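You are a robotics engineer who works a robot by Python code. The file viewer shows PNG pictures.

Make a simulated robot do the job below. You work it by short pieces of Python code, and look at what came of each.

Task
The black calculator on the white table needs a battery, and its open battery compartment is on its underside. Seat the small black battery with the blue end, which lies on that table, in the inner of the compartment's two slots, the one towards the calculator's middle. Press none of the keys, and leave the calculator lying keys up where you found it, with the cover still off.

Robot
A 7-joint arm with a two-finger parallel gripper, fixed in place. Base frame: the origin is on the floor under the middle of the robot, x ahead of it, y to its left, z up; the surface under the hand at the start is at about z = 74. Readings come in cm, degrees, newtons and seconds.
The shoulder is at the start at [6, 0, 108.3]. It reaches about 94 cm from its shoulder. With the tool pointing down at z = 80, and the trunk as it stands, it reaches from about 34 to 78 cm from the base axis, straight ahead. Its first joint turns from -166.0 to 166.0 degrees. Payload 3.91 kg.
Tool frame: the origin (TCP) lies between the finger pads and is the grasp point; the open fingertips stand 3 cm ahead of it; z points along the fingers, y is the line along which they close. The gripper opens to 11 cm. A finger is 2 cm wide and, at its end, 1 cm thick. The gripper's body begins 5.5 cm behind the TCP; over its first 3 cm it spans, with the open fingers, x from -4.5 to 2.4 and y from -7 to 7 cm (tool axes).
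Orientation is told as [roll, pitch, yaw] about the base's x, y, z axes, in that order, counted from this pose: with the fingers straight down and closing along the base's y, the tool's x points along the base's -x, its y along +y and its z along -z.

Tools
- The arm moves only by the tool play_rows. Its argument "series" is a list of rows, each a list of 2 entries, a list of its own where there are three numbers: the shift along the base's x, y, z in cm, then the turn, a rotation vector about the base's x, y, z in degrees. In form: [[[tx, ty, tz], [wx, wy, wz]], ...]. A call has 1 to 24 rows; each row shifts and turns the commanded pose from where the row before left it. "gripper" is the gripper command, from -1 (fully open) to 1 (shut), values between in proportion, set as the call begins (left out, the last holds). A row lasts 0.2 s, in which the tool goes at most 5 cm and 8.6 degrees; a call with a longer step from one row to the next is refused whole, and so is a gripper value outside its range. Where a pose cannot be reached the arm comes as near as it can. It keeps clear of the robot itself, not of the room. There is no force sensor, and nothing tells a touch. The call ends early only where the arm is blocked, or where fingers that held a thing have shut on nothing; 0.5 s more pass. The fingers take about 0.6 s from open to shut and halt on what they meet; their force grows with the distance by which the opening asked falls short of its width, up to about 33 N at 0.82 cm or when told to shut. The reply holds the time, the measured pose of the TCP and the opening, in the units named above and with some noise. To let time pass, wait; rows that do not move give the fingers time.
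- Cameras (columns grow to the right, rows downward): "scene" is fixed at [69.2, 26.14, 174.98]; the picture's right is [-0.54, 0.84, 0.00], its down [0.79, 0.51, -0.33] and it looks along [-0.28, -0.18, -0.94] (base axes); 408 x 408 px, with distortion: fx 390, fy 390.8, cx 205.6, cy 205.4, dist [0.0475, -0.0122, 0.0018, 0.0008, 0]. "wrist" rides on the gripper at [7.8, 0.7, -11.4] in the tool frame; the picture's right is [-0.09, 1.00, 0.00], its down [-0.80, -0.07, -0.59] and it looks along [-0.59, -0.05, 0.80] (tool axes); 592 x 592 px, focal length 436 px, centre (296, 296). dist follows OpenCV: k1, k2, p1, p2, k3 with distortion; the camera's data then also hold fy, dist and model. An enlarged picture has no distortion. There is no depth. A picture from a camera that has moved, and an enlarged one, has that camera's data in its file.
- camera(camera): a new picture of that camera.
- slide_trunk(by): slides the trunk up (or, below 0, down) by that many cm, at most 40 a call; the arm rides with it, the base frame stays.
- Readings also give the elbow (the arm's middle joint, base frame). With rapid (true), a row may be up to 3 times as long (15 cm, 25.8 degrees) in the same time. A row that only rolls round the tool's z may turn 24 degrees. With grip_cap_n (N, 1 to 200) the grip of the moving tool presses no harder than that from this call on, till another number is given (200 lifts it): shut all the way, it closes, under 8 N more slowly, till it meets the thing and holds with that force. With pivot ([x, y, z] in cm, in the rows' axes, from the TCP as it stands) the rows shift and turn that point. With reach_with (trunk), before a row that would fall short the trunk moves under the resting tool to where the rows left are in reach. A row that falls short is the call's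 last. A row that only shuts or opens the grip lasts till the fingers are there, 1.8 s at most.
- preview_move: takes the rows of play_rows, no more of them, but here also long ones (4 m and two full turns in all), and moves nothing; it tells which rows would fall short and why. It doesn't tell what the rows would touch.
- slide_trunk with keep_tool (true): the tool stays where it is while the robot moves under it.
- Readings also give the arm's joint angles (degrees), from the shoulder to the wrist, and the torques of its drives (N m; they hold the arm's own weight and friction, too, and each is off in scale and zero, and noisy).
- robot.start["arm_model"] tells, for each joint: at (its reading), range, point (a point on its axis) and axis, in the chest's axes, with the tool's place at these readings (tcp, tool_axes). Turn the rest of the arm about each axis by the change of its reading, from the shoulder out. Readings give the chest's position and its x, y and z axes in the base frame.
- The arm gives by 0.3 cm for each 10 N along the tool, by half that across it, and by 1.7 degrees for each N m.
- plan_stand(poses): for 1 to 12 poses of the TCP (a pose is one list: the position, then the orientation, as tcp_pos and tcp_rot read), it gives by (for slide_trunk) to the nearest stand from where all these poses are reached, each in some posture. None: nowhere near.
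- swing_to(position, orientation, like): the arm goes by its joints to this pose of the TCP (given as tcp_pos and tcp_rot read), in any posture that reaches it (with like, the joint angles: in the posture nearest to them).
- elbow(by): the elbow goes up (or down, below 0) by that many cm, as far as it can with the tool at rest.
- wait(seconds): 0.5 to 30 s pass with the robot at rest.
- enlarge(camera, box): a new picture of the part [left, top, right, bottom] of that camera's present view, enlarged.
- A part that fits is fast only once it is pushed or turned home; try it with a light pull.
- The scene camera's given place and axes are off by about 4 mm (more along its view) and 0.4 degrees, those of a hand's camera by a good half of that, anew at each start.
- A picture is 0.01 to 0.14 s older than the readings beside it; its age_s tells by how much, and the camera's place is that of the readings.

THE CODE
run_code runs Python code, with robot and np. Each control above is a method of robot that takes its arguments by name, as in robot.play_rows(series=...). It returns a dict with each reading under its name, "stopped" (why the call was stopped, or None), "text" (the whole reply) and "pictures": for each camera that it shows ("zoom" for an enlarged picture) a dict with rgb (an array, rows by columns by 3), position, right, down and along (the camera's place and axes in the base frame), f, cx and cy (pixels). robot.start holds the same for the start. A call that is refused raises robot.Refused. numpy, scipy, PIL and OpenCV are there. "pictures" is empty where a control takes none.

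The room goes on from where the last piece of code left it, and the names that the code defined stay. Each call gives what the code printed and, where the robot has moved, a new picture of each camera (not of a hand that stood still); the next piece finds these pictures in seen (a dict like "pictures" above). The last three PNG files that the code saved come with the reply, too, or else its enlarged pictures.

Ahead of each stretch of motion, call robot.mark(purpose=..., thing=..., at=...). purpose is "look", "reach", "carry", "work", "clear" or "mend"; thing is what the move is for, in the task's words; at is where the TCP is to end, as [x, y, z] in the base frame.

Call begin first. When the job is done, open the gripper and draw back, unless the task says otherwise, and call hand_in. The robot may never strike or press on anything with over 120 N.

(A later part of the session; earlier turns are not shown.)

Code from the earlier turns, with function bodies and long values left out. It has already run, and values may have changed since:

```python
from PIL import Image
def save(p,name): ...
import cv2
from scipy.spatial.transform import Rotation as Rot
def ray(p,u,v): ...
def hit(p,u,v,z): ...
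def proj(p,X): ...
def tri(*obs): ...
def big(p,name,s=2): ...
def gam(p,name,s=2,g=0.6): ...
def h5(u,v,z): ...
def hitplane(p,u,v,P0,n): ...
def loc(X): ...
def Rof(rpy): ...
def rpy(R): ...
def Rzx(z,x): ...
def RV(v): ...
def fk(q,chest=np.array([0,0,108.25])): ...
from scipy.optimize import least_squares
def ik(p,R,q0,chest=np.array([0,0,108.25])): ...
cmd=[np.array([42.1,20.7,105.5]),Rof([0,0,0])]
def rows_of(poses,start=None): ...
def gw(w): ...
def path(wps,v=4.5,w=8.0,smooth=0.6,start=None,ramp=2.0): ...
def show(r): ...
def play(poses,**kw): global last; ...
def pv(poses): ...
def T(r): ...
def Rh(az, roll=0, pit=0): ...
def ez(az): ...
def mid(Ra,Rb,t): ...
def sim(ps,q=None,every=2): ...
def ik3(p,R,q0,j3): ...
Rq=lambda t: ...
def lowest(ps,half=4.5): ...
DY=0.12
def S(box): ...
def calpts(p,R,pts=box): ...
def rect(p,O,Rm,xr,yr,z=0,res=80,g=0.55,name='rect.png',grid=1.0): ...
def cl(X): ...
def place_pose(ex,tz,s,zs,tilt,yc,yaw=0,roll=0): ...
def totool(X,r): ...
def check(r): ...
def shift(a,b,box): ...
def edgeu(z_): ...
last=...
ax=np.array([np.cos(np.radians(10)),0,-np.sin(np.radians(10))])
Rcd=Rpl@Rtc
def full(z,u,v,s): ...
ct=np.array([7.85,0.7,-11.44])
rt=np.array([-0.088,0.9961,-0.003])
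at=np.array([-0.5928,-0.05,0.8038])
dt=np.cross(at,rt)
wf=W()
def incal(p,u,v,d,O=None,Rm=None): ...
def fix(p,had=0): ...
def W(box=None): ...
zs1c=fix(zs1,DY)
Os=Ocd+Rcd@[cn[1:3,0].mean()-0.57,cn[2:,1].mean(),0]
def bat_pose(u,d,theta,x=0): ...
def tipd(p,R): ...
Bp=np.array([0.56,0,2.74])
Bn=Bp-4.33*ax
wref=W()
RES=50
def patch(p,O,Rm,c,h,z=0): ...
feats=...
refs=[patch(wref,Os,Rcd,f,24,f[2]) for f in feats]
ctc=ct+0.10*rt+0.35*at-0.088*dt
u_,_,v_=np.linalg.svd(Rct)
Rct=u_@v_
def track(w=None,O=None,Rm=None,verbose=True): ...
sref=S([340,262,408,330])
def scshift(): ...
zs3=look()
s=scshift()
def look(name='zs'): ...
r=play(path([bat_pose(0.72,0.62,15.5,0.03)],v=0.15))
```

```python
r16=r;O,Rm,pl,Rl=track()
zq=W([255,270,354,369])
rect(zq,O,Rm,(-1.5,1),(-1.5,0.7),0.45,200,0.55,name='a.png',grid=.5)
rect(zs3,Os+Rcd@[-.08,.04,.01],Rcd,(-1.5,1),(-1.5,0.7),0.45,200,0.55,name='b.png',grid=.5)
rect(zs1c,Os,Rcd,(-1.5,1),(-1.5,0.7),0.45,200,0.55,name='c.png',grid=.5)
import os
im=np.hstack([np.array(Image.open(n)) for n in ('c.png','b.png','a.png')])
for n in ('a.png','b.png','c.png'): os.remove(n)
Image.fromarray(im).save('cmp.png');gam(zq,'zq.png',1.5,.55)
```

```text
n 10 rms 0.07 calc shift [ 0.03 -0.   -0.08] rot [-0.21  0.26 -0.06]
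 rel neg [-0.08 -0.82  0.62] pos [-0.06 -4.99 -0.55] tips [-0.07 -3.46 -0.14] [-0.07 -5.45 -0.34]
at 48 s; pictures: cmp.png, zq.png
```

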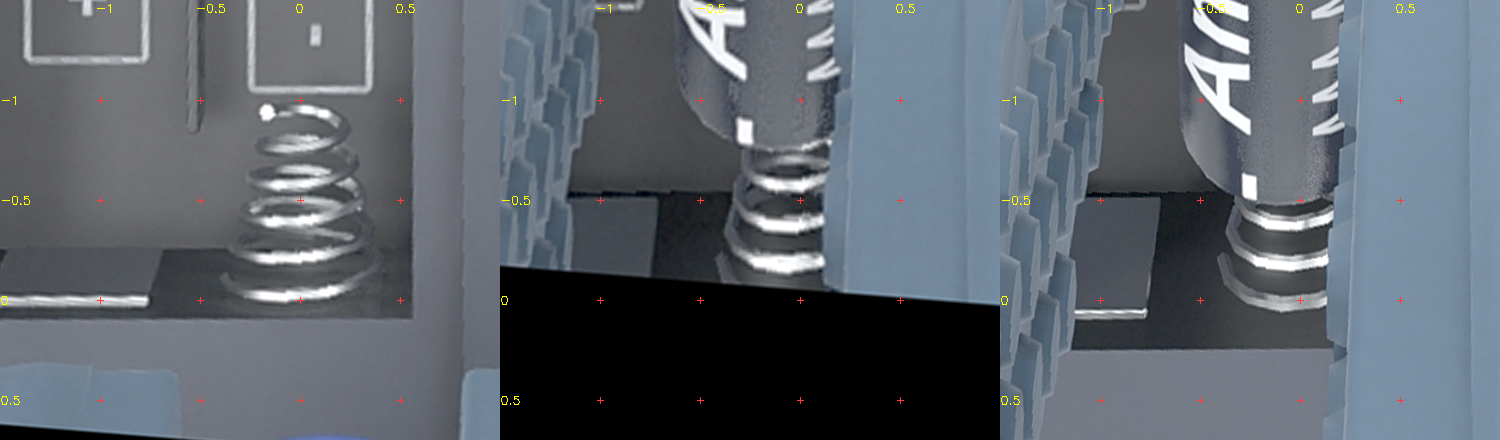

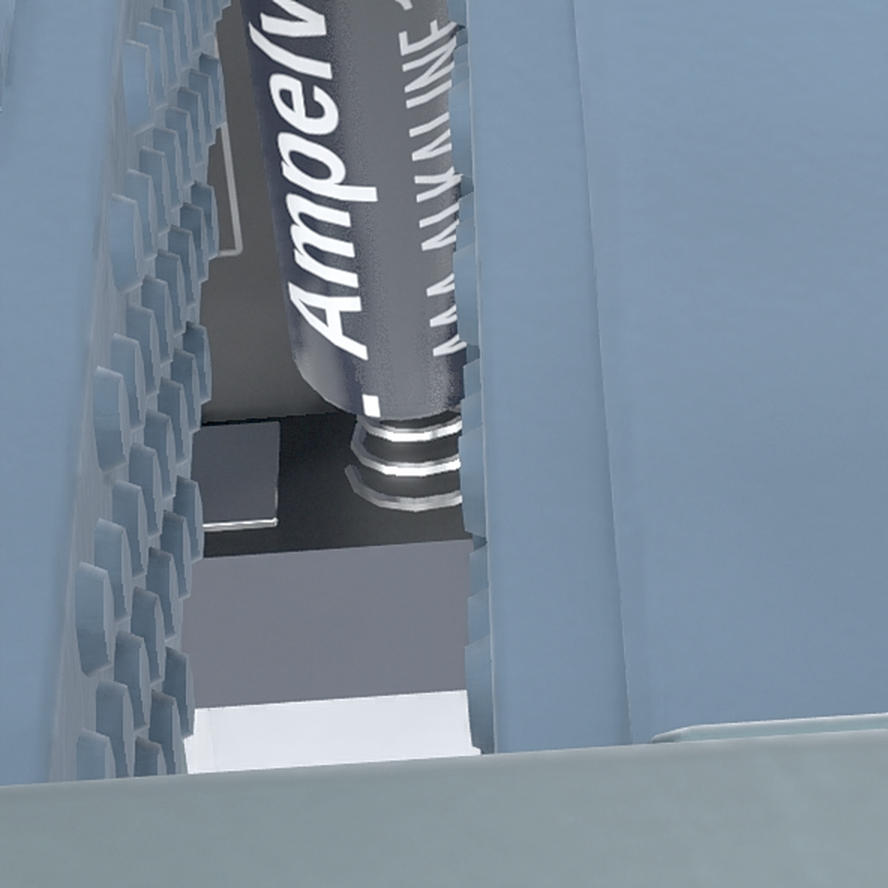

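```python
r=play(path([bat_pose(0.72,0.58,15.5,0.10),bat_pose(0.45,0.58,15.5,0.12)],v=0.12,smooth=0))
zs5=look()
```

```text
t 49.4 pos [32.57, 54.43, 79.42] rot [-4.2, 5.3, -90.0] w 0.93 stop None
  cmd [32.58 54.35 79.42] [ -4.22   5.49 -90.  ] q [-80.9, 63.7, -30.8, 81.9, 49.4, 46.2, 118.9] tau [1.18, -31.56, -5.27, -3.71, 0.05, -0.02, -0.38] chest 108.28
n 10 rms 0.08 calc shift [0.02 0.47 0.  ] rot [-0.39  0.29 -0.7 ]
 rel neg [ 0.02 -0.81  0.57] pos [ 0.09 -4.97 -0.6 ] tips [ 0.06 -3.45 -0.19] [ 0.09 -5.44 -0.39]
scene shift [([-0.084, -0.257], 0.99), ([-0.202, -0.276], 0.99)]
at 49 s; pictures: scene, wrist, zs.png, s.png
```

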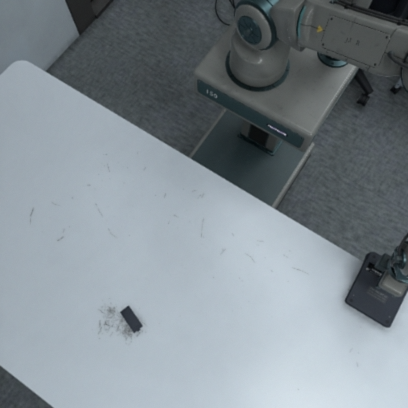

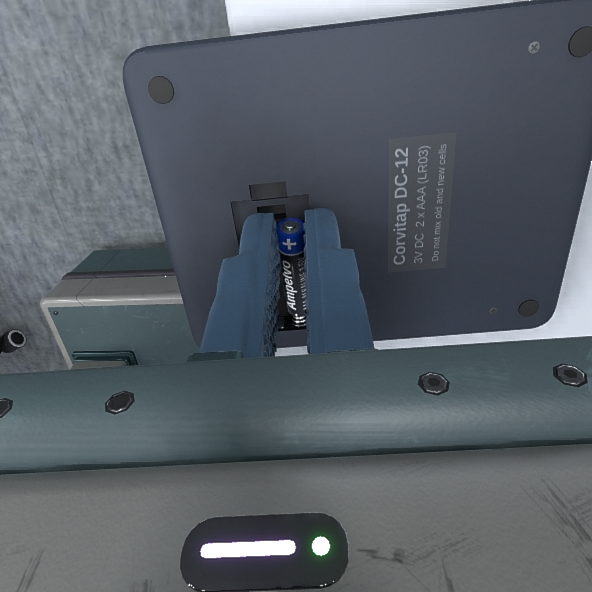

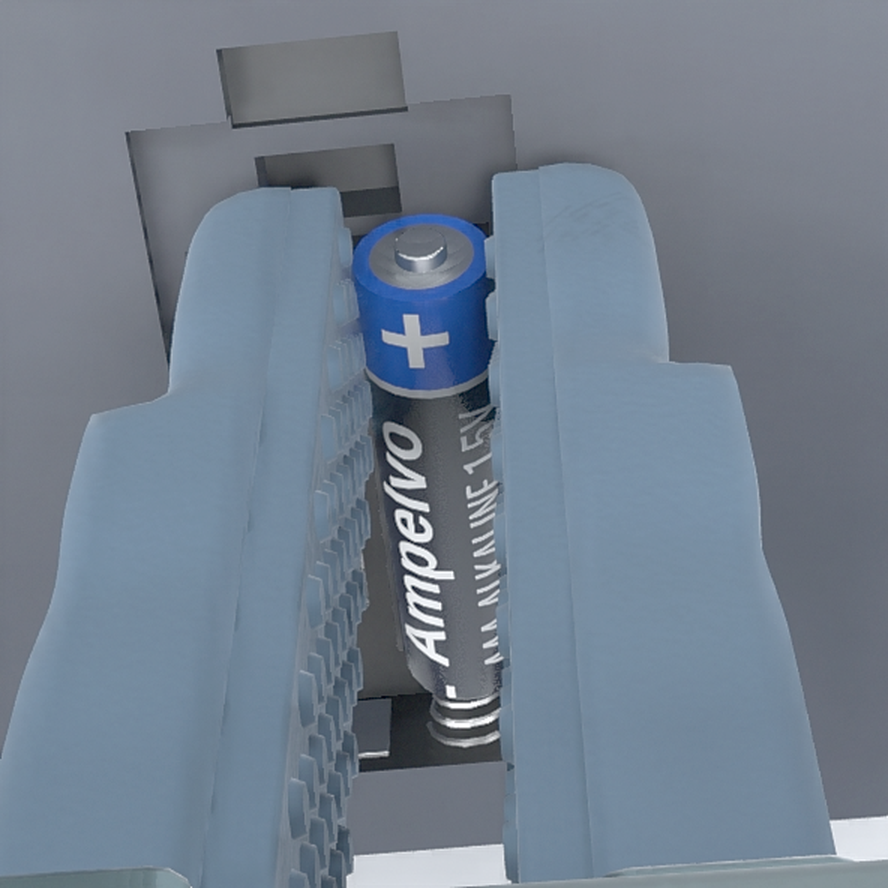

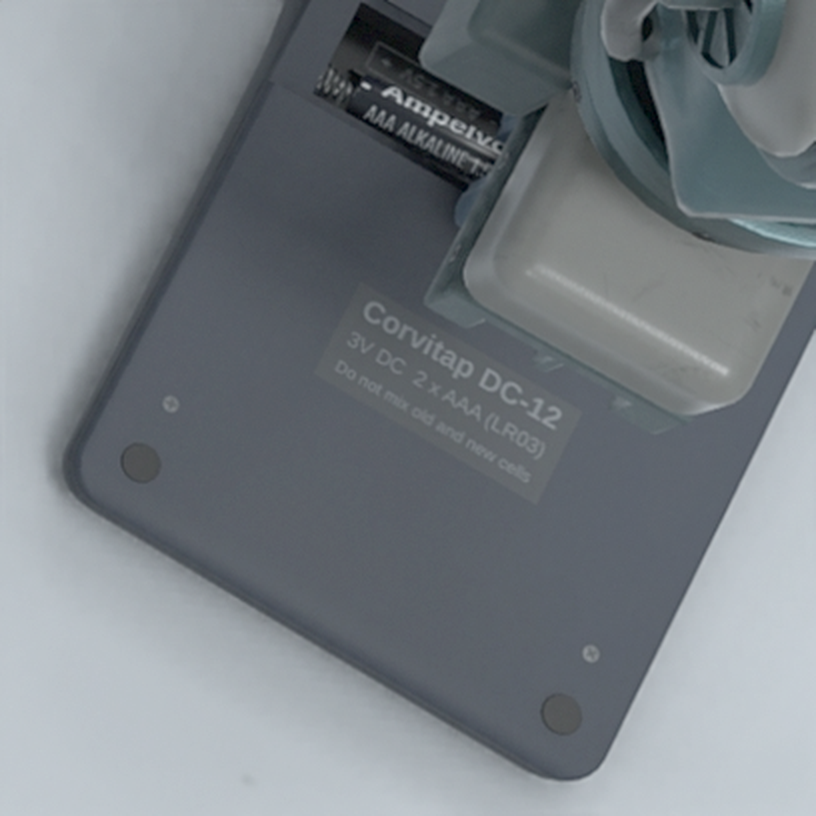

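```python
O,Rm,pl,Rl=track(verbose=False)
Os0,Rcd0=Os.copy(),Rcd.copy()
r=play(path([(cmd[0]+Rcd@[-0.04,-0.04,0.10],cmd[1])],v=0.1,ramp=1))
r=play([tuple(cmd)],gripper=gw(1.8))
zs6=look()
```

```text
t 50.2 pos [32.65, 54.4, 79.42] rot [-4.2, 5.3, -90.0] w 0.93 stop None
  cmd [32.53 54.39 79.32] [ -4.22   5.49 -90.  ] q [-80.8, 63.8, -30.7, 81.8, 49.4, 46.2, 118.9] tau [0.73, -31.83, -5.69, -4.09, 0.01, -0.04, -0.29] chest 108.28
t 50.7 pos [32.67, 54.41, 79.41] rot [-4.2, 5.3, -90.1] w 1.86 stop None
  cmd [32.53 54.39 79.32] [ -4.22   5.49 -90.  ] q [-80.8, 63.9, -30.7, 81.8, 49.4, 46.2, 119.0] tau [0.13, -31.23, -5.2, -4.21, 0.11, 0.15, -0.32] chest 108.28
n 10 rms 0.10 calc shift [-0.11  0.37  0.03] rot [-0.43  0.23 -0.79]
 rel neg [ 0.03 -0.86  0.7 ] pos [ 0.1  -5.02 -0.47] tips [ 0.08 -3.5  -0.06] [ 0.11 -5.49 -0.26]
scene shift [([-0.065, -0.26], 0.99), ([-0.208, -0.278], 0.99)]
at 51 s; pictures: scene, wrist, zs.png, s.png
```

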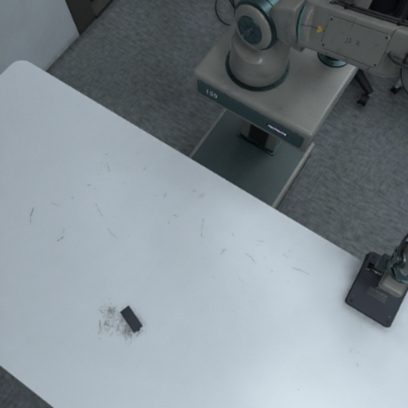

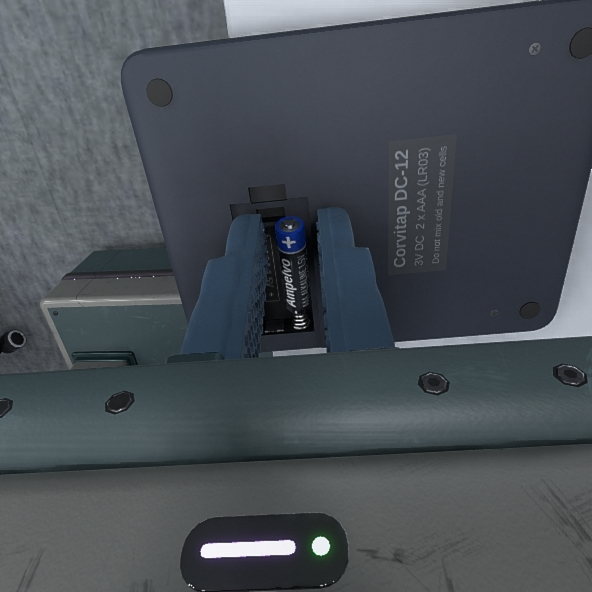

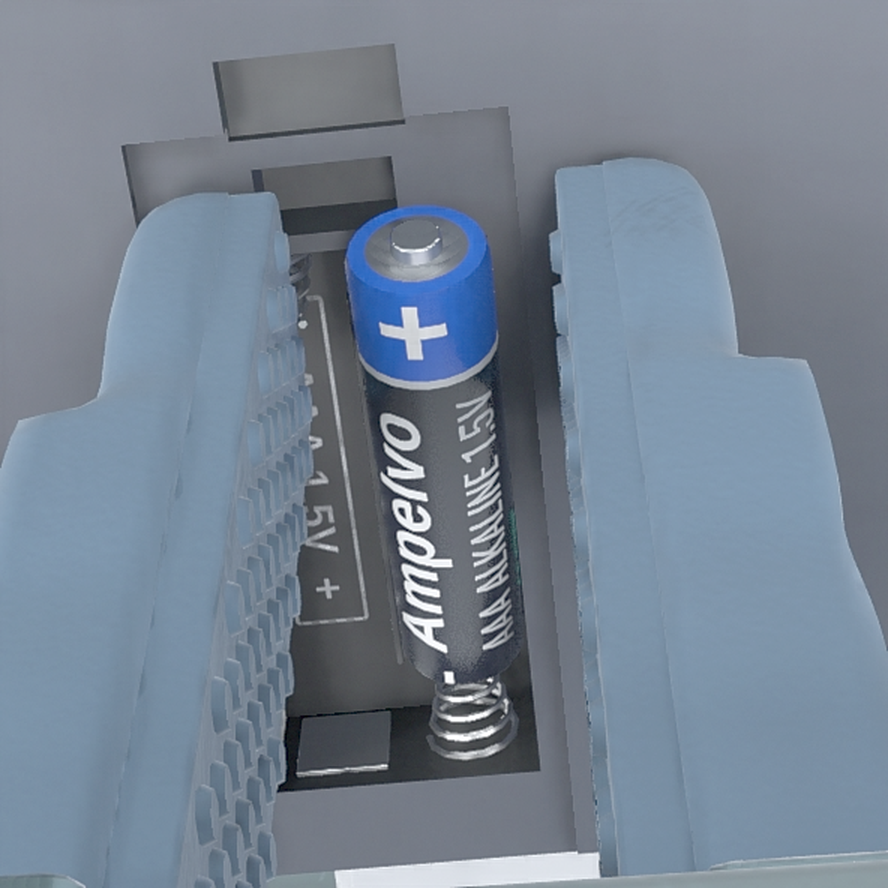

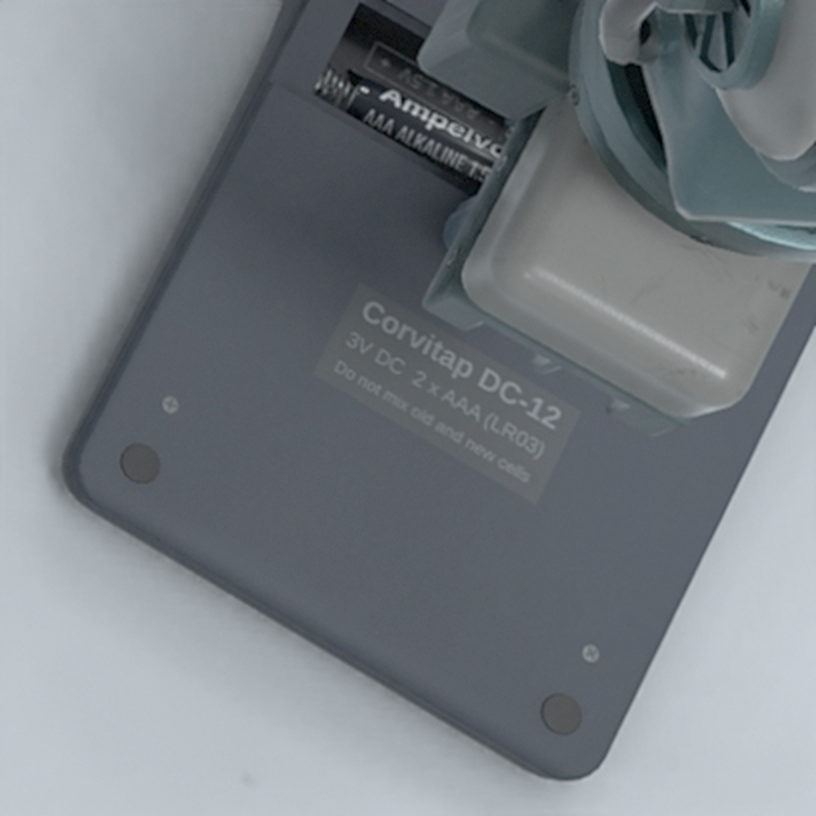

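```python
Os=Os0+Rcd0@[-0.05,0.42,0.01];Rcd=Rcd0@RV([-0.3,0.25,-0.75])
def pinch(u,d,phi,L,x=-0.45,O=None,Rm=None):
    # inner tip edge of the plus-side finger at (u,d); pads L apart; closing line tilted by phi
    O=Os if O is None else O;Rm=Rcd if Rm is None else Rm
    f=np.radians(phi);y=np.array([0,-np.cos(f),-np.sin(f)]);z=np.array([0,-np.sin(f),np.cos(f)]);Rl=np.c_[np.cross(y,z),y,z]
    return O+Rm@(np.array([x,-u,d])-y*L/2-3*z),Rm@Rl
pp,Rpn=pinch(5.0,-0.68,16,6.1);print(pp,rpy(Rpn))
ps=path([(cmd[0]+[0,0,2.2],cmd[1]),((cmd[0]+pp)/2+[0,0,3.2],mid(cmd[1],Rpn,.5)),(pp-2.2*Rpn[:,2],Rpn)],v=1.5,smooth=.6);pv(ps);q=sim(ps,every=5)
print([round(float(max(((p+R@[x,y,3]-Os)@Rcd)[2] for x in (-1,1) for y in (-4.7,4.7))),2) for p,R in ps])
robot.mark(purpose='reach',thing='small black battery with the blue end',at=pp.tolist())
r=play(ps[:2]);r=play(ps[2:],gripper=gw(7.3));r17=r
w17=W();zp1=W([170,90,420,340]);gam(zp1,'zp1.png',2,.55)
```

```text
[31.91 51.37 78.92] [15.75  3.95  1.15]
15 every row is in reach
0 [32.53 54.39 79.69] [-81.  63. -31.  82.  49.  46. 119.] 0.0 elb [ 13.  35. 122.] wr [ 34.  52. 100.]
5 [32.34 53.47 82.01] [-78.  57. -25.  88.  45.  39.  92.] 0.0 elb [ 14.  33. 126.] wr [ 33.  50. 102.]
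10 [32.15 51.87 81.7 ] [-68.  52. -10.  95.  38.  28.  52.] 0.0 elb [ 19.  30. 129.] wr [ 33.  47. 102.]
14 [32.07 50.78 81.03] [-59.  51.   0.  98.  32.  22.  29.] 0.0 elb [ 23.  27. 129.] wr [ 34.  45. 101.]
[-0.44, -1.47, -2.21, -2.31, -2.31, -2.32, -2.33, -2.3, -2.09, -1.78, -1.48, -1.19, -0.91, -0.72, -0.66]
t 51.5 pos [32.51, 54.55, 80.74] rot [-4.4, 5.7, -89.5] w 1.86 stop None
  cmd [32.53 54.37 80.71] [ -4.11   5.58 -89.43] q [-81.5, 62.5, -31.9, 82.5, 49.9, 47.5, 118.0] tau [-0.51, -31.33, -5.1, -4.56, 0.13, 0.27, -0.3] chest 108.24
t 54.5 pos [32.04, 50.71, 81.02] rot [15.9, 3.9, 1.2] w 7.34 stop None
  cmd [32.07 50.78 81.03] [15.75  3.95  1.15] q [-60.1, 51.3, -1.9, 98.5, 35.8, 22.6, 26.1] tau [-0.48, -29.49, 0.55, -4.63, 0.12, 0.31, -0.26] chest 108.25
at 55 s; pictures: scene, wrist, zp1.png
```

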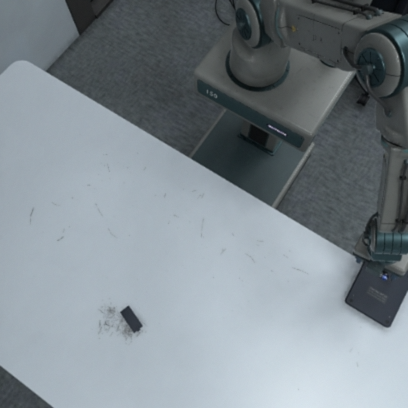

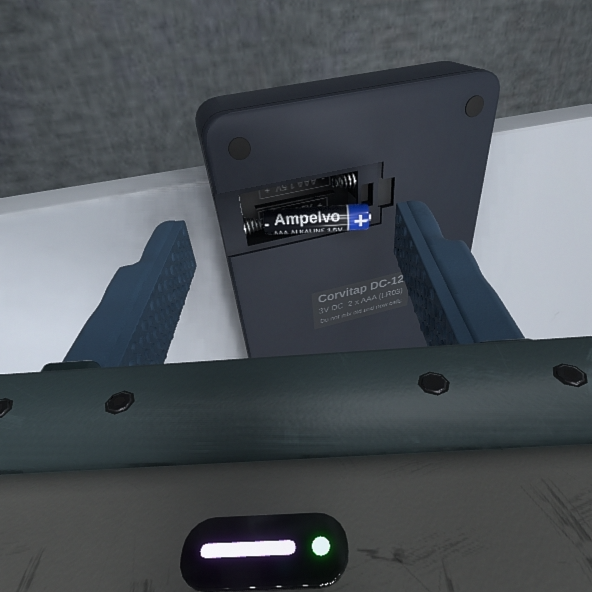

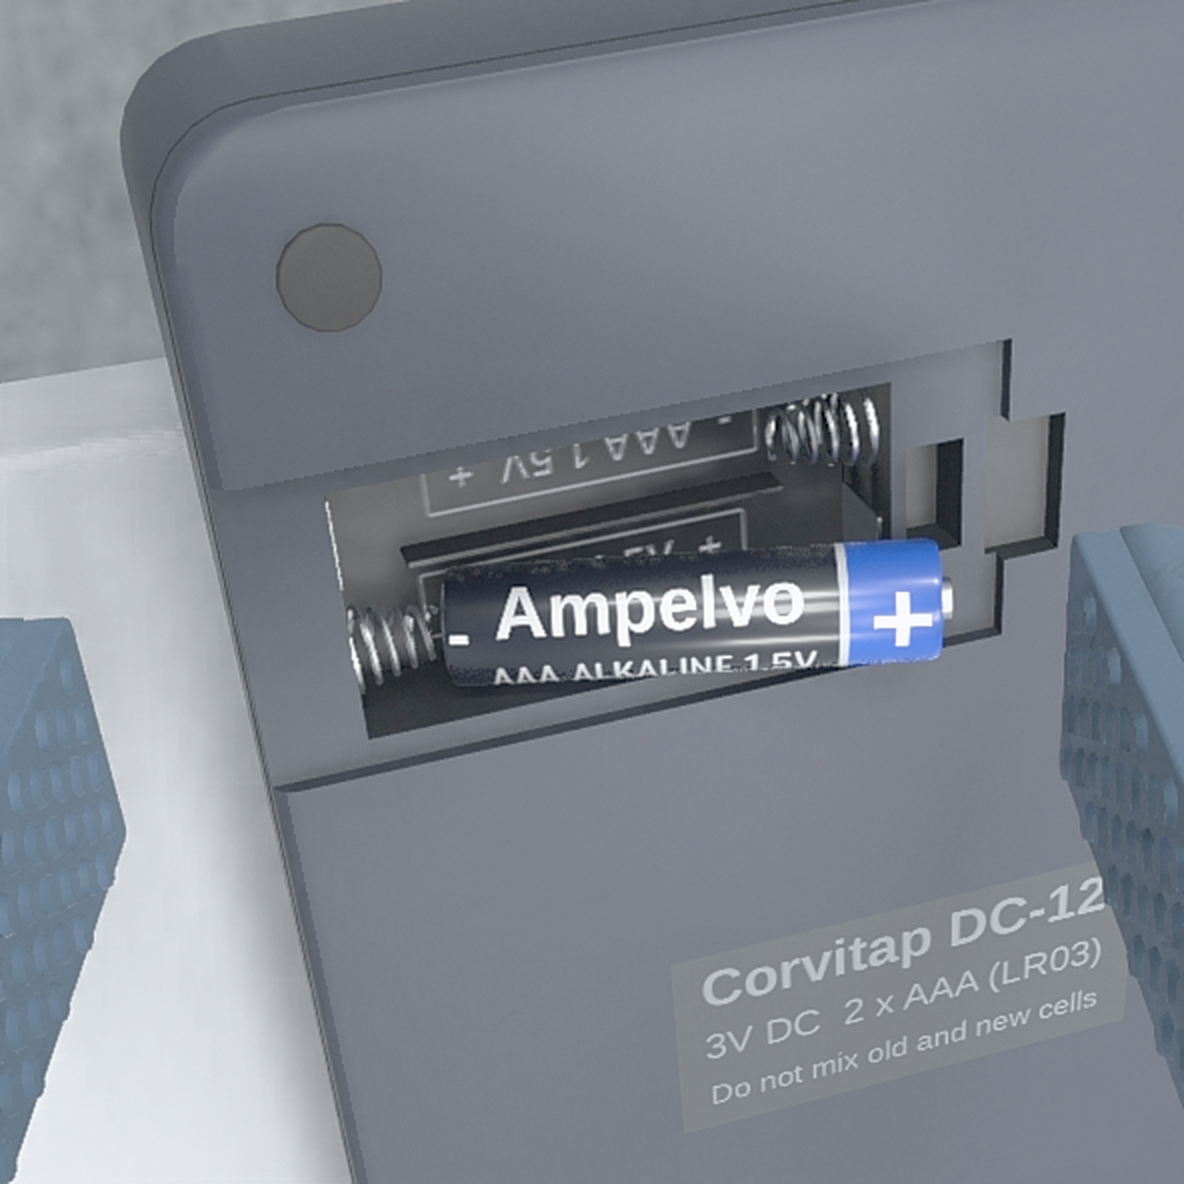

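```python
footn=incal(zs1c,149/2,1097/2,-.07,Os0,Rcd0);print(footn,feats[0])
feats_old,refs_old=feats,refs
keep=[0,5,6,8];feats=[feats_old[i]+[.03,-.03,0] for i in keep]+[footn];refs=[refs_old[i] for i in keep]+[patch(fix(wf,DY),Os0,Rcd0,footn,24,footn[2])]
O,Rm,pl,Rl=track(w17)
for n,uv,d in [('c1',(369,739),.17),('c2',(891,382),.17),('rec',(1012,339),0),('rec2',(1001,633),0),('seam',(272,800),.55),('seam',(205,480),.55),('plate',(878,521),.3),('plate',(878,521),.4)]: print(n,incal(zp1,uv[0]/2,uv[1]/2,d,O,Rm))
def side(p,u,v,x=0,O=None,Rm=None):
    O=Os if O is None else O;Rm=Rcd if Rm is None else Rm
    return (hitplane(p,u,v,O+Rm[:,0]*x,Rm[:,0])-O)@Rm
def lcam(p,O,Rm):
    q=dict(p);q['position']=(p['position']-O)@Rm
    for k in ('right','down','along'): q[k]=p[k]@Rm
    return q
O6=Os0+Rcd0@[-0.14,0.40,0.03];R6=Rcd0@RV([-.43,.23,-.79])
print('nub',tri((lcam(zs6,O6,R6),416/1.5,236/1.5),(lcam(zp1,O,Rm),952/2,597/2)))
for x in (0,.08): print(side(zp1,952/2,597/2,x,O,Rm),side(zp1,447/2,627/2,x,O,Rm),side(zp1,878/2,521/2,-.4,O,Rm))
print('tips',[pl+Rl@[0,s*3.67,3] for s in (-1,1)], 'cmd',[(cmd[0]+cmd[1]@[0,s*3.67,3]-Os)@Rcd for s in (-1,1)])
```

```text
[-3.48 -0.3  -0.07] [-3.5  -9.71 -0.07]
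n 5 rms 0.03 calc shift [ 0.04 -0.09  0.  ] rot [-0.01  0.06 -0.29]
 rel neg [ 3.13 -1.56 -1.46] pos [-1.13 -1.37 -2.18] tips [ 0.43 -1.43 -1.93] [-1.57 -1.44 -1.93]
c1 [ 0.58 -0.01  0.17]
c2 [-1.69 -4.92  0.17]
rec [-1.93 -5.95 -0.  ]
rec2 [ 0.83 -5.92 -0.  ]
seam [1.19 0.91 0.55]
seam [-1.86  0.89  0.55]
plate [-0.39 -4.84  0.3 ]
plate [-0.34 -4.88  0.4 ]
nub (array([ 0.1 , -5.2 , -0.48]), [0.01, 0.01])
[-0.   -5.14 -0.64] [-0.   -0.93  0.8 ] [-0.4  -4.83  0.28]
[ 0.08 -5.2  -0.5 ] [ 0.08 -0.96  0.96] [-0.4  -4.83  0.28]
tips [array([-0.58,  2.09, -0.92]), array([-0.56, -4.97, -2.94])] cmd [array([-0.45,  2.07, -0.94]), array([-0.45, -4.99, -2.97])]
at 55 s; pictures: none, as the robot has not moved
```

```python
Os=Os+Rcd@[0.08,-0.04,0];Rcd=Rcd@RV([0,0.05,-0.25])
pp,Rpn=pinch(4.97,-0.70,17,6.12,x=-0.45)
r=play(path([(pp,Rpn)],v=0.7));r18=r
def look2(box=[175,125,415,365],b2=None):
    O,Rm,pl,Rl=track(verbose=False);h=last['grip_width']/2+.03
    print('calc',(O-Os)@Rcd,Rot.from_matrix(Rcd.T@Rm).as_rotvec(degrees=True),'tips',[pl+Rl@[0,s*h,3] for s in (-1,1)])
    z=W(box);gam(z,'zp.png',2,.55)
    c=proj(W(),O+Rm@[0,-4.7,0]).astype(int);z2=W(b2 or [int(c[0])-50,int(c[1])-50,int(c[0])+50,int(c[1])+50]);gam(z2,'zp2.png',1.5,.55)
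    scshift()
    return z,z2,O,Rm
zp2,zp2b,O,Rm=look2()
```

```text
t 56.1 pos [31.96, 51.33, 78.82] rot [16.5, 3.9, 1.1] w 7.34 stop None
  cmd [31.98 51.34 78.87] [16.77  3.9   1.4 ] q [-58.9, 54.3, 0.1, 97.1, 36.7, 20.1, 24.8] tau [-0.03, -30.37, 1.3, -4.11, 0.13, 0.07, -0.26] chest 108.25
calc [ 0.01 -0.02 -0.09] [-0.24 -0.21  0.04] tips [array([-0.54,  1.44,  1.33]), array([-0.51, -5.65, -0.81])]
scene shift [([-0.118, -0.352], 0.97), ([-0.144, -0.358], 0.98)]
at 56 s; pictures: scene, wrist, zp.png, zp2.png
```

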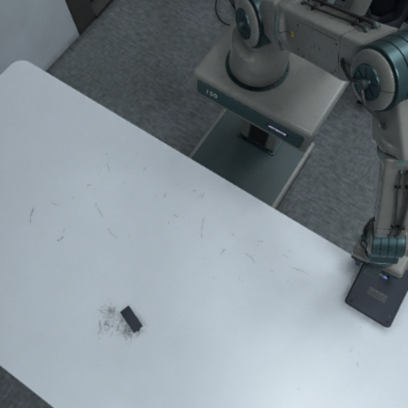

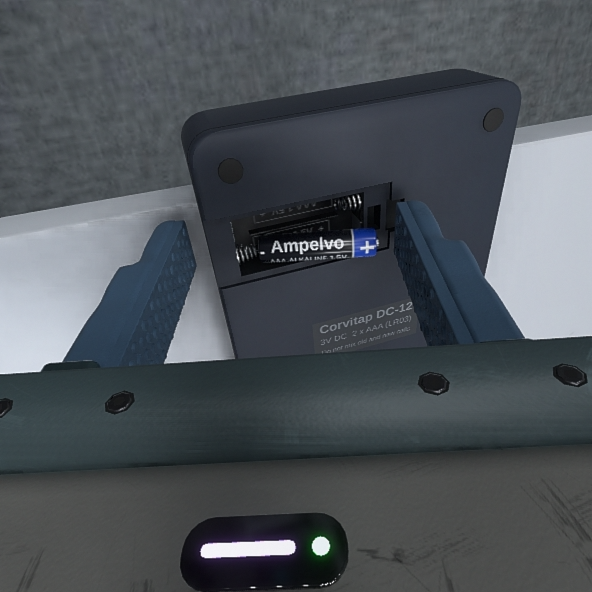

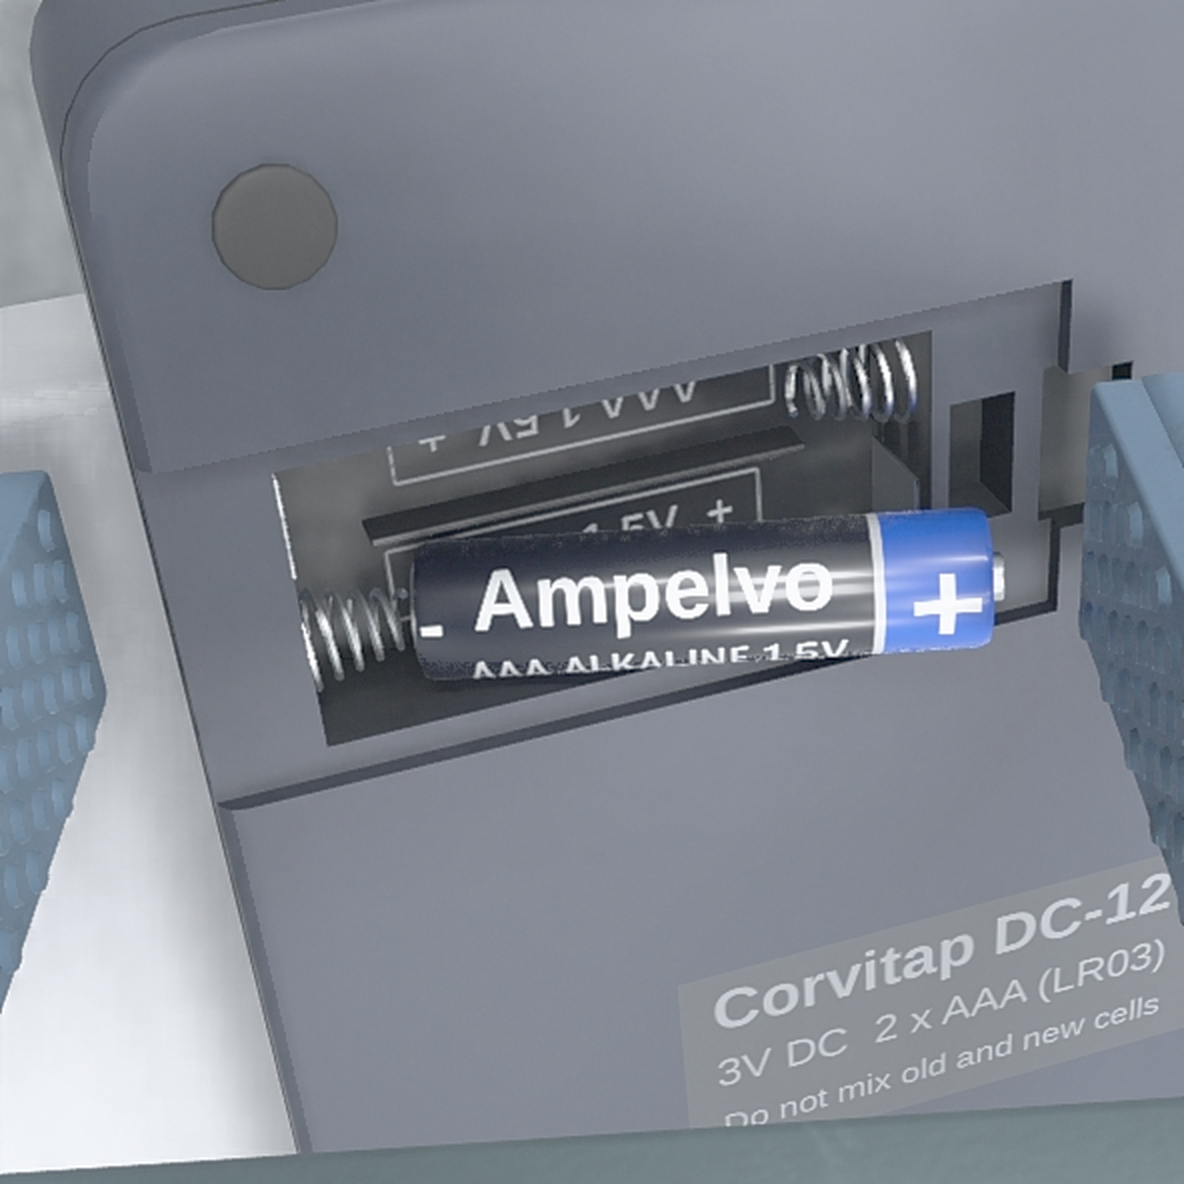

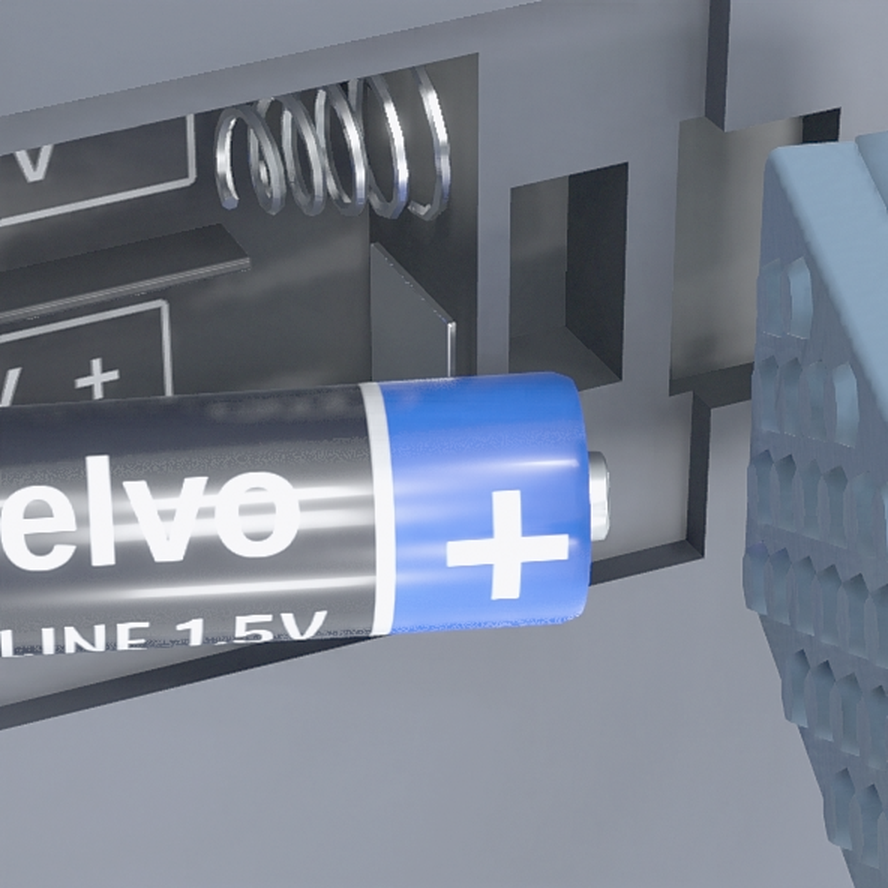

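```python
robot.mark(purpose='work',thing='small black battery with the blue end',at=cmd[0].tolist())
r=play([(cmd[0]-0.05*cmd[1][:,2],cmd[1])],gripper=gw(6.3),grip_cap_n=7)
r=play([tuple(cmd)],gripper=gw(5.2),grip_cap_n=7);r19=r
zp3,zp3b,O,Rm=look2()
```

```text
t 56.9 pos [31.9, 51.46, 78.97] rot [16.8, 4.0, 1.7] w 6.46 stop None
  cmd [31.99 51.32 78.91] [16.77  3.9   1.4 ] q [-58.5, 54.2, 0.4, 97.2, 36.5, 20.2, 24.3] tau [-0.06, -30.31, 0.66, -4.18, 0.04, 0.2, -0.24] chest 108.25
t 57.9 pos [32.08, 51.41, 78.81] rot [16.7, 4.0, 1.5] w 5.29 stop None
  cmd [31.99 51.32 78.91] [16.77  3.9   1.4 ] q [-58.4, 54.3, 0.5, 97.1, 36.5, 20.2, 24.2] tau [0.51, -30.51, 1.62, -4.01, 0.1, 0.03, -0.37] chest 108.25
calc [-0.35 -0.43  0.11] [0.53 0.18 1.23] tips [array([-0.1 ,  1.08,  0.83]), array([-0.21, -4.05, -0.67])]
scene shift [([-0.358, 0.075], 0.97), ([-0.341, 0.074], 1.0)]
at 58 s; pictures: scene, wrist, zp.png, zp2.png
```

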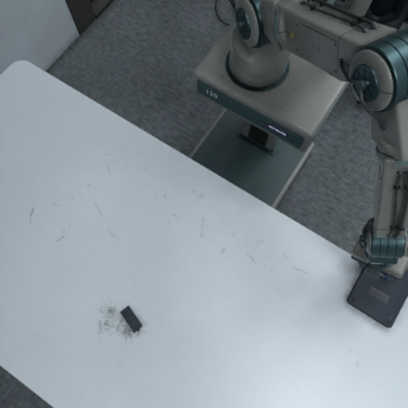

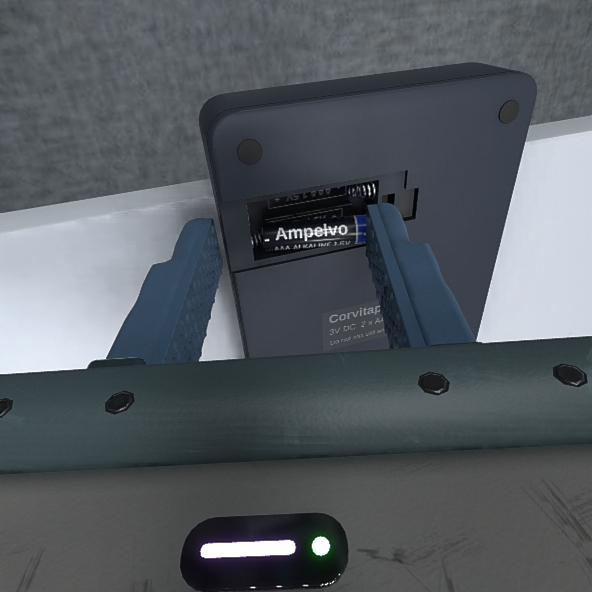

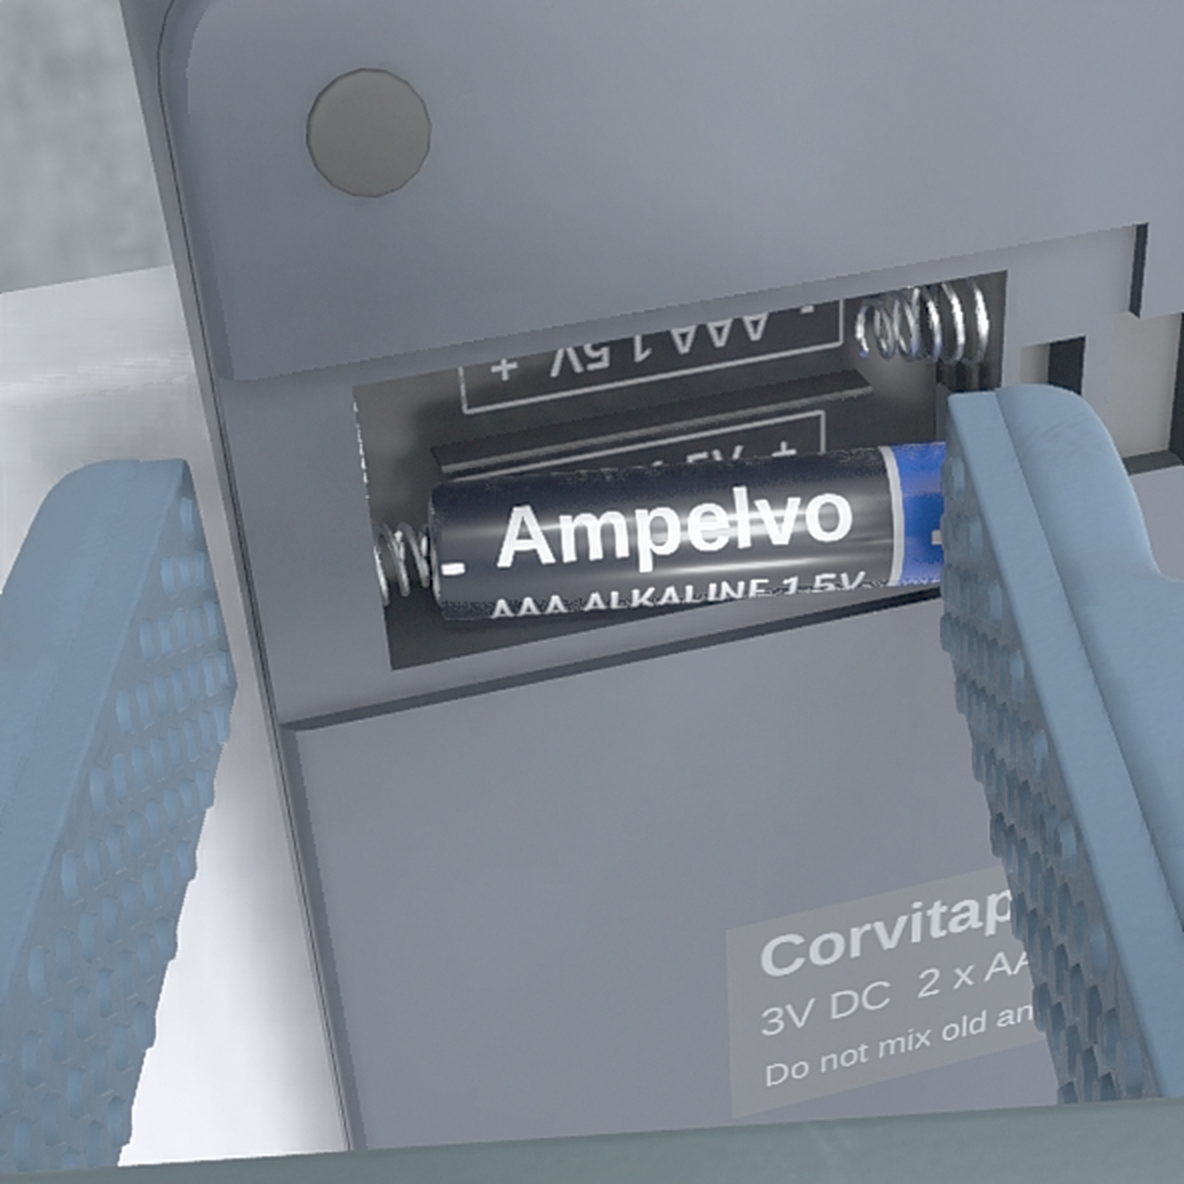

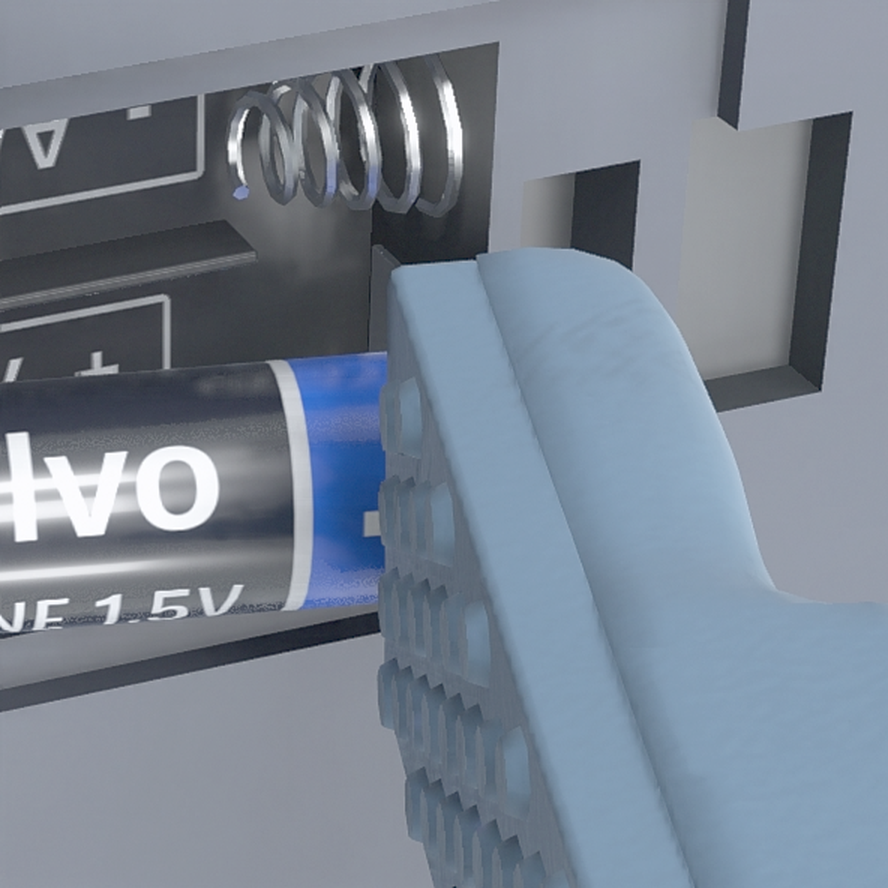

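```python
O,Rm,pl,Rl=track()
def batt(z,O,Rm,neg,band,s=2):
    for x in (0,.05):
        a=side(z,neg[0]/s,neg[1]/s,x,O,Rm);b=side(z,band[0]/s,band[1]/s,x,O,Rm);e=(b-a)/np.linalg.norm(b-a)
        print('neg',a,'band',b,'tilt %.1f'%np.degrees(np.arcsin(-e[2])),'plus face',a+4.3*e)
batt(zp3,O,Rm,(440,553),(887,517))
O18=Os+Rcd@[.01,-.02,-.09];R18=Rcd@RV([-.24,-.21,.04]);batt(zp2,O18,R18,(418,613),(877,584))
w19=W()
for uv in [(150,201),(190,194),(560,129)]: print('edge in calc frame',(hit(w19,*uv,73.95)-O)@Rm)
ze=W([120,150,230,260]);gam(ze,'ze.png',1.5,1.3)
ze2=W([482,70,592,180]);gam(ze2,'ze2.png',1.5,1.3)
s=S([330,250,408,328]);gam(s,'s.png',2,.6)
```

```text
n 4 rms 0.02 calc shift [-0.34 -0.43  0.11] rot [0.55 0.19 1.23]
 rel neg [ 3.54 -1.71  0.57] pos [-0.71 -1.4  -0.18] tips [ 0.84 -1.51  0.08] [-1.16 -1.46  0.07]
neg [ 0.   -0.58  0.76] band [-0.   -3.9  -0.06] tilt 13.8 plus face [-0.   -4.76 -0.27]
neg [ 0.05 -0.6   0.86] band [ 0.05 -3.94  0.03] tilt 13.8 plus face [ 0.05 -4.77 -0.17]
neg [ 0.   -0.93  0.82] band [-0.   -4.24 -0.31] tilt 18.9 plus face [-0.   -5.   -0.57]
neg [ 0.05 -0.95  0.91] band [ 0.05 -4.28 -0.24] tilt 18.9 plus face [ 0.05 -5.01 -0.49]
edge in calc frame [-1.57  3.2   2.23]
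edge in calc frame [-1.58  1.75  2.23]
edge in calc frame [ -1.62 -14.66   2.3 ]
at 58 s; pictures: ze.png, ze2.png, s.png
```

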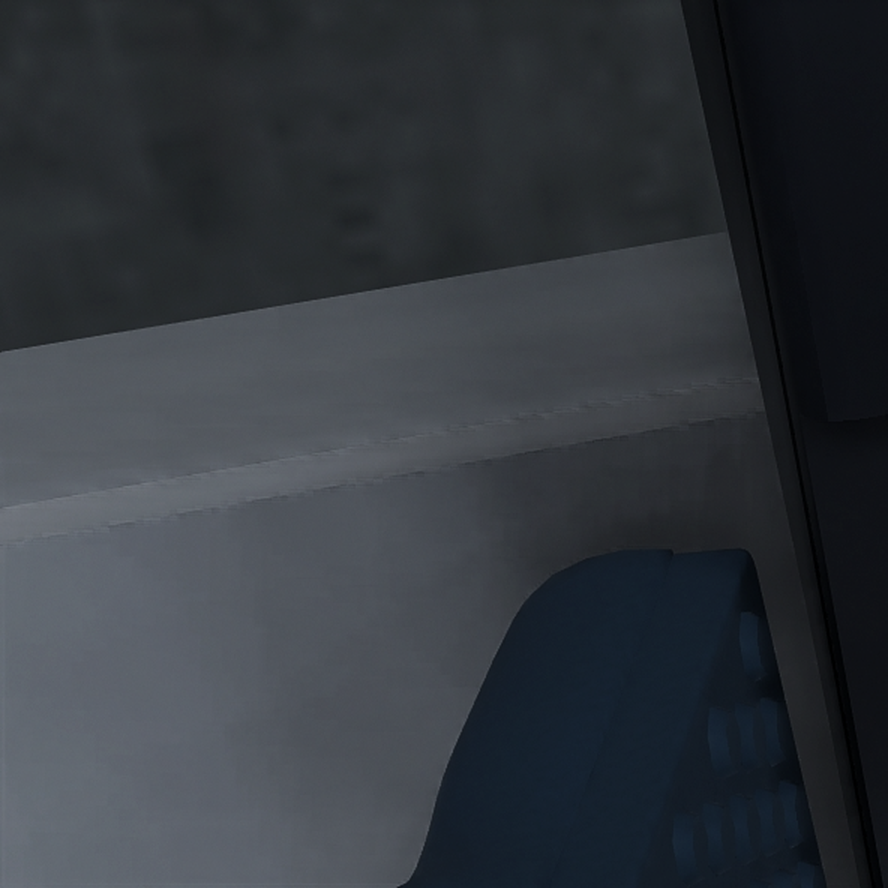

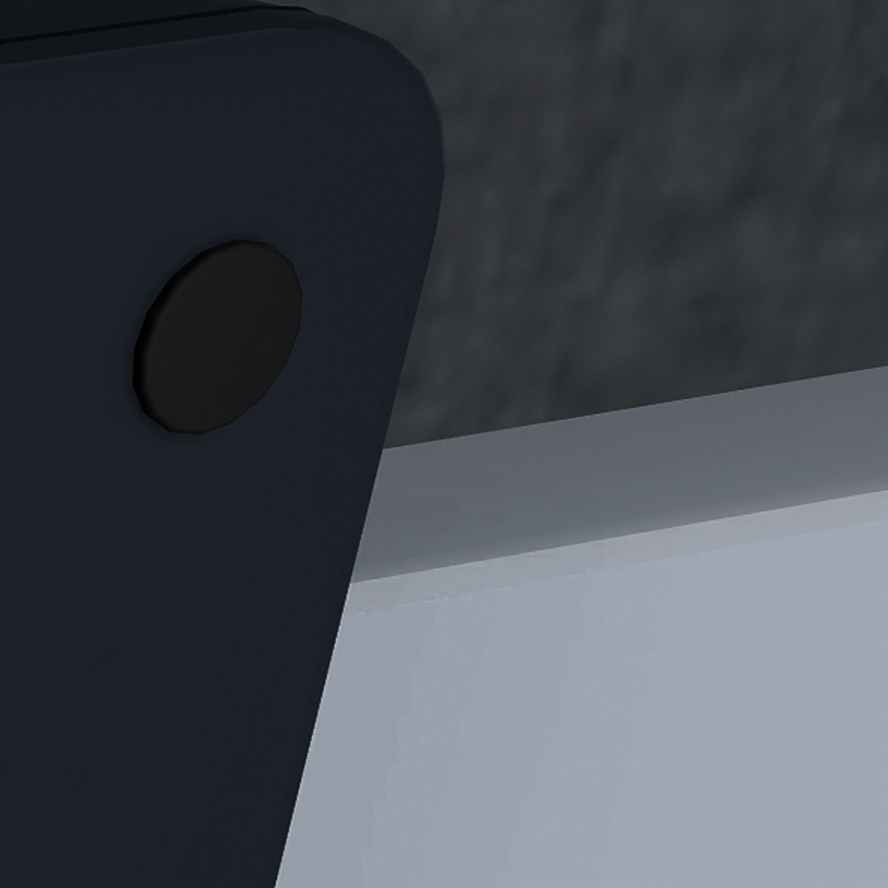

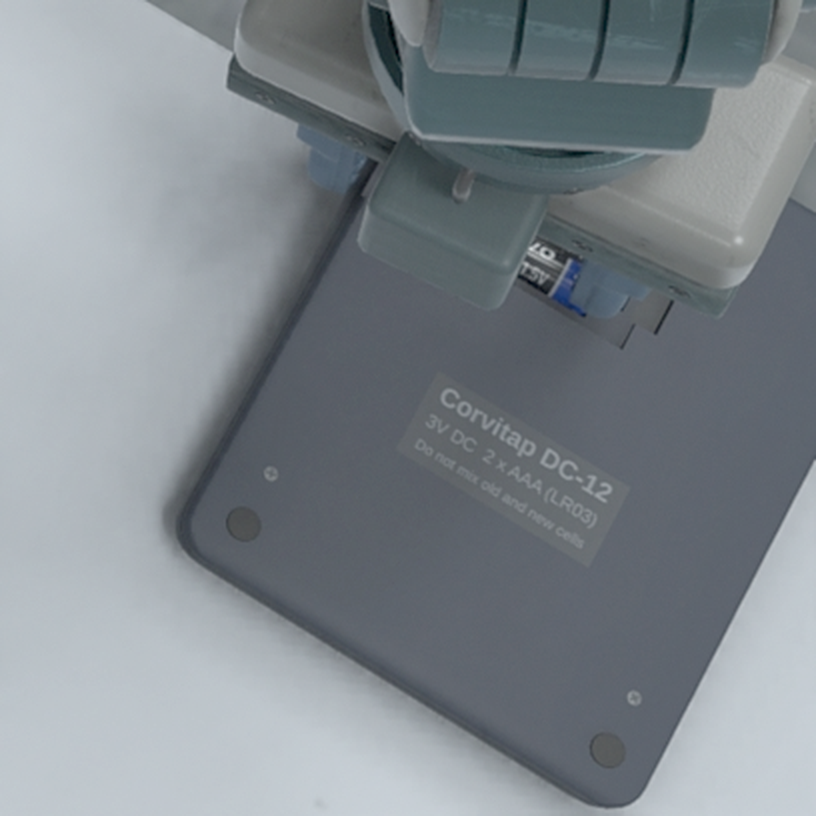

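```python
Os=Os+Rcd@[-0.34,-0.43,0.08];Rcd=Rcd@RV([0.5,0.1,1.2])
def press(d,phi=15,us=-0.93,L=5.35,x=-0.5): return pinch(us+L*np.cos(np.radians(phi)),d,phi,L,x)
def force(r,base):
    q=np.array(r['joint angles']);p=fk(q)[0];J=np.array([(fk(q+.01*np.eye(7)[i])[0]-p)/np.radians(.01)/100 for i in range(7)])
    dt_=np.array(r['joint torques'])-base;wg=1/np.array([.45,.45,.4,.25,.08,.1,.06])
    return -np.linalg.lstsq(J*wg[:,None],dt_*wg,rcond=None)[0]
tb=np.mean([r18['joint torques'],r19['joint torques'],[-0.06,-30.31,0.66,-4.18,0.04,0.2,-0.24]],0)
r=play(path([press(-0.78)],v=0.15,ramp=1));print('F',force(r,tb))
zp4,zp4b,O,Rm=look2()
```

```text
t 59.2 pos [31.59, 51.27, 79.08] rot [15.3, 3.7, 0.4] w 5.29 stop None
  cmd [31.62 51.45 79.13] [15.19  3.8   0.2 ] q [-61.1, 54.0, -2.0, 97.0, 36.2, 21.3, 27.2] tau [-0.93, -30.54, 0.6, -4.54, 0.02, 0.19, -0.27] chest 108.25
F [ 0.19 -0.11 -0.64]
calc [ 0.04 -0.08 -0.07] [-0.13 -0.01  0.11] tips [array([-0.55,  1.12,  0.65]), array([-0.58, -4.05, -0.73])]
scene shift [([-0.357, 0.076], 0.98), ([-0.336, 0.074], 1.0)]
at 59 s; pictures: scene, wrist, zp.png, zp2.png
```

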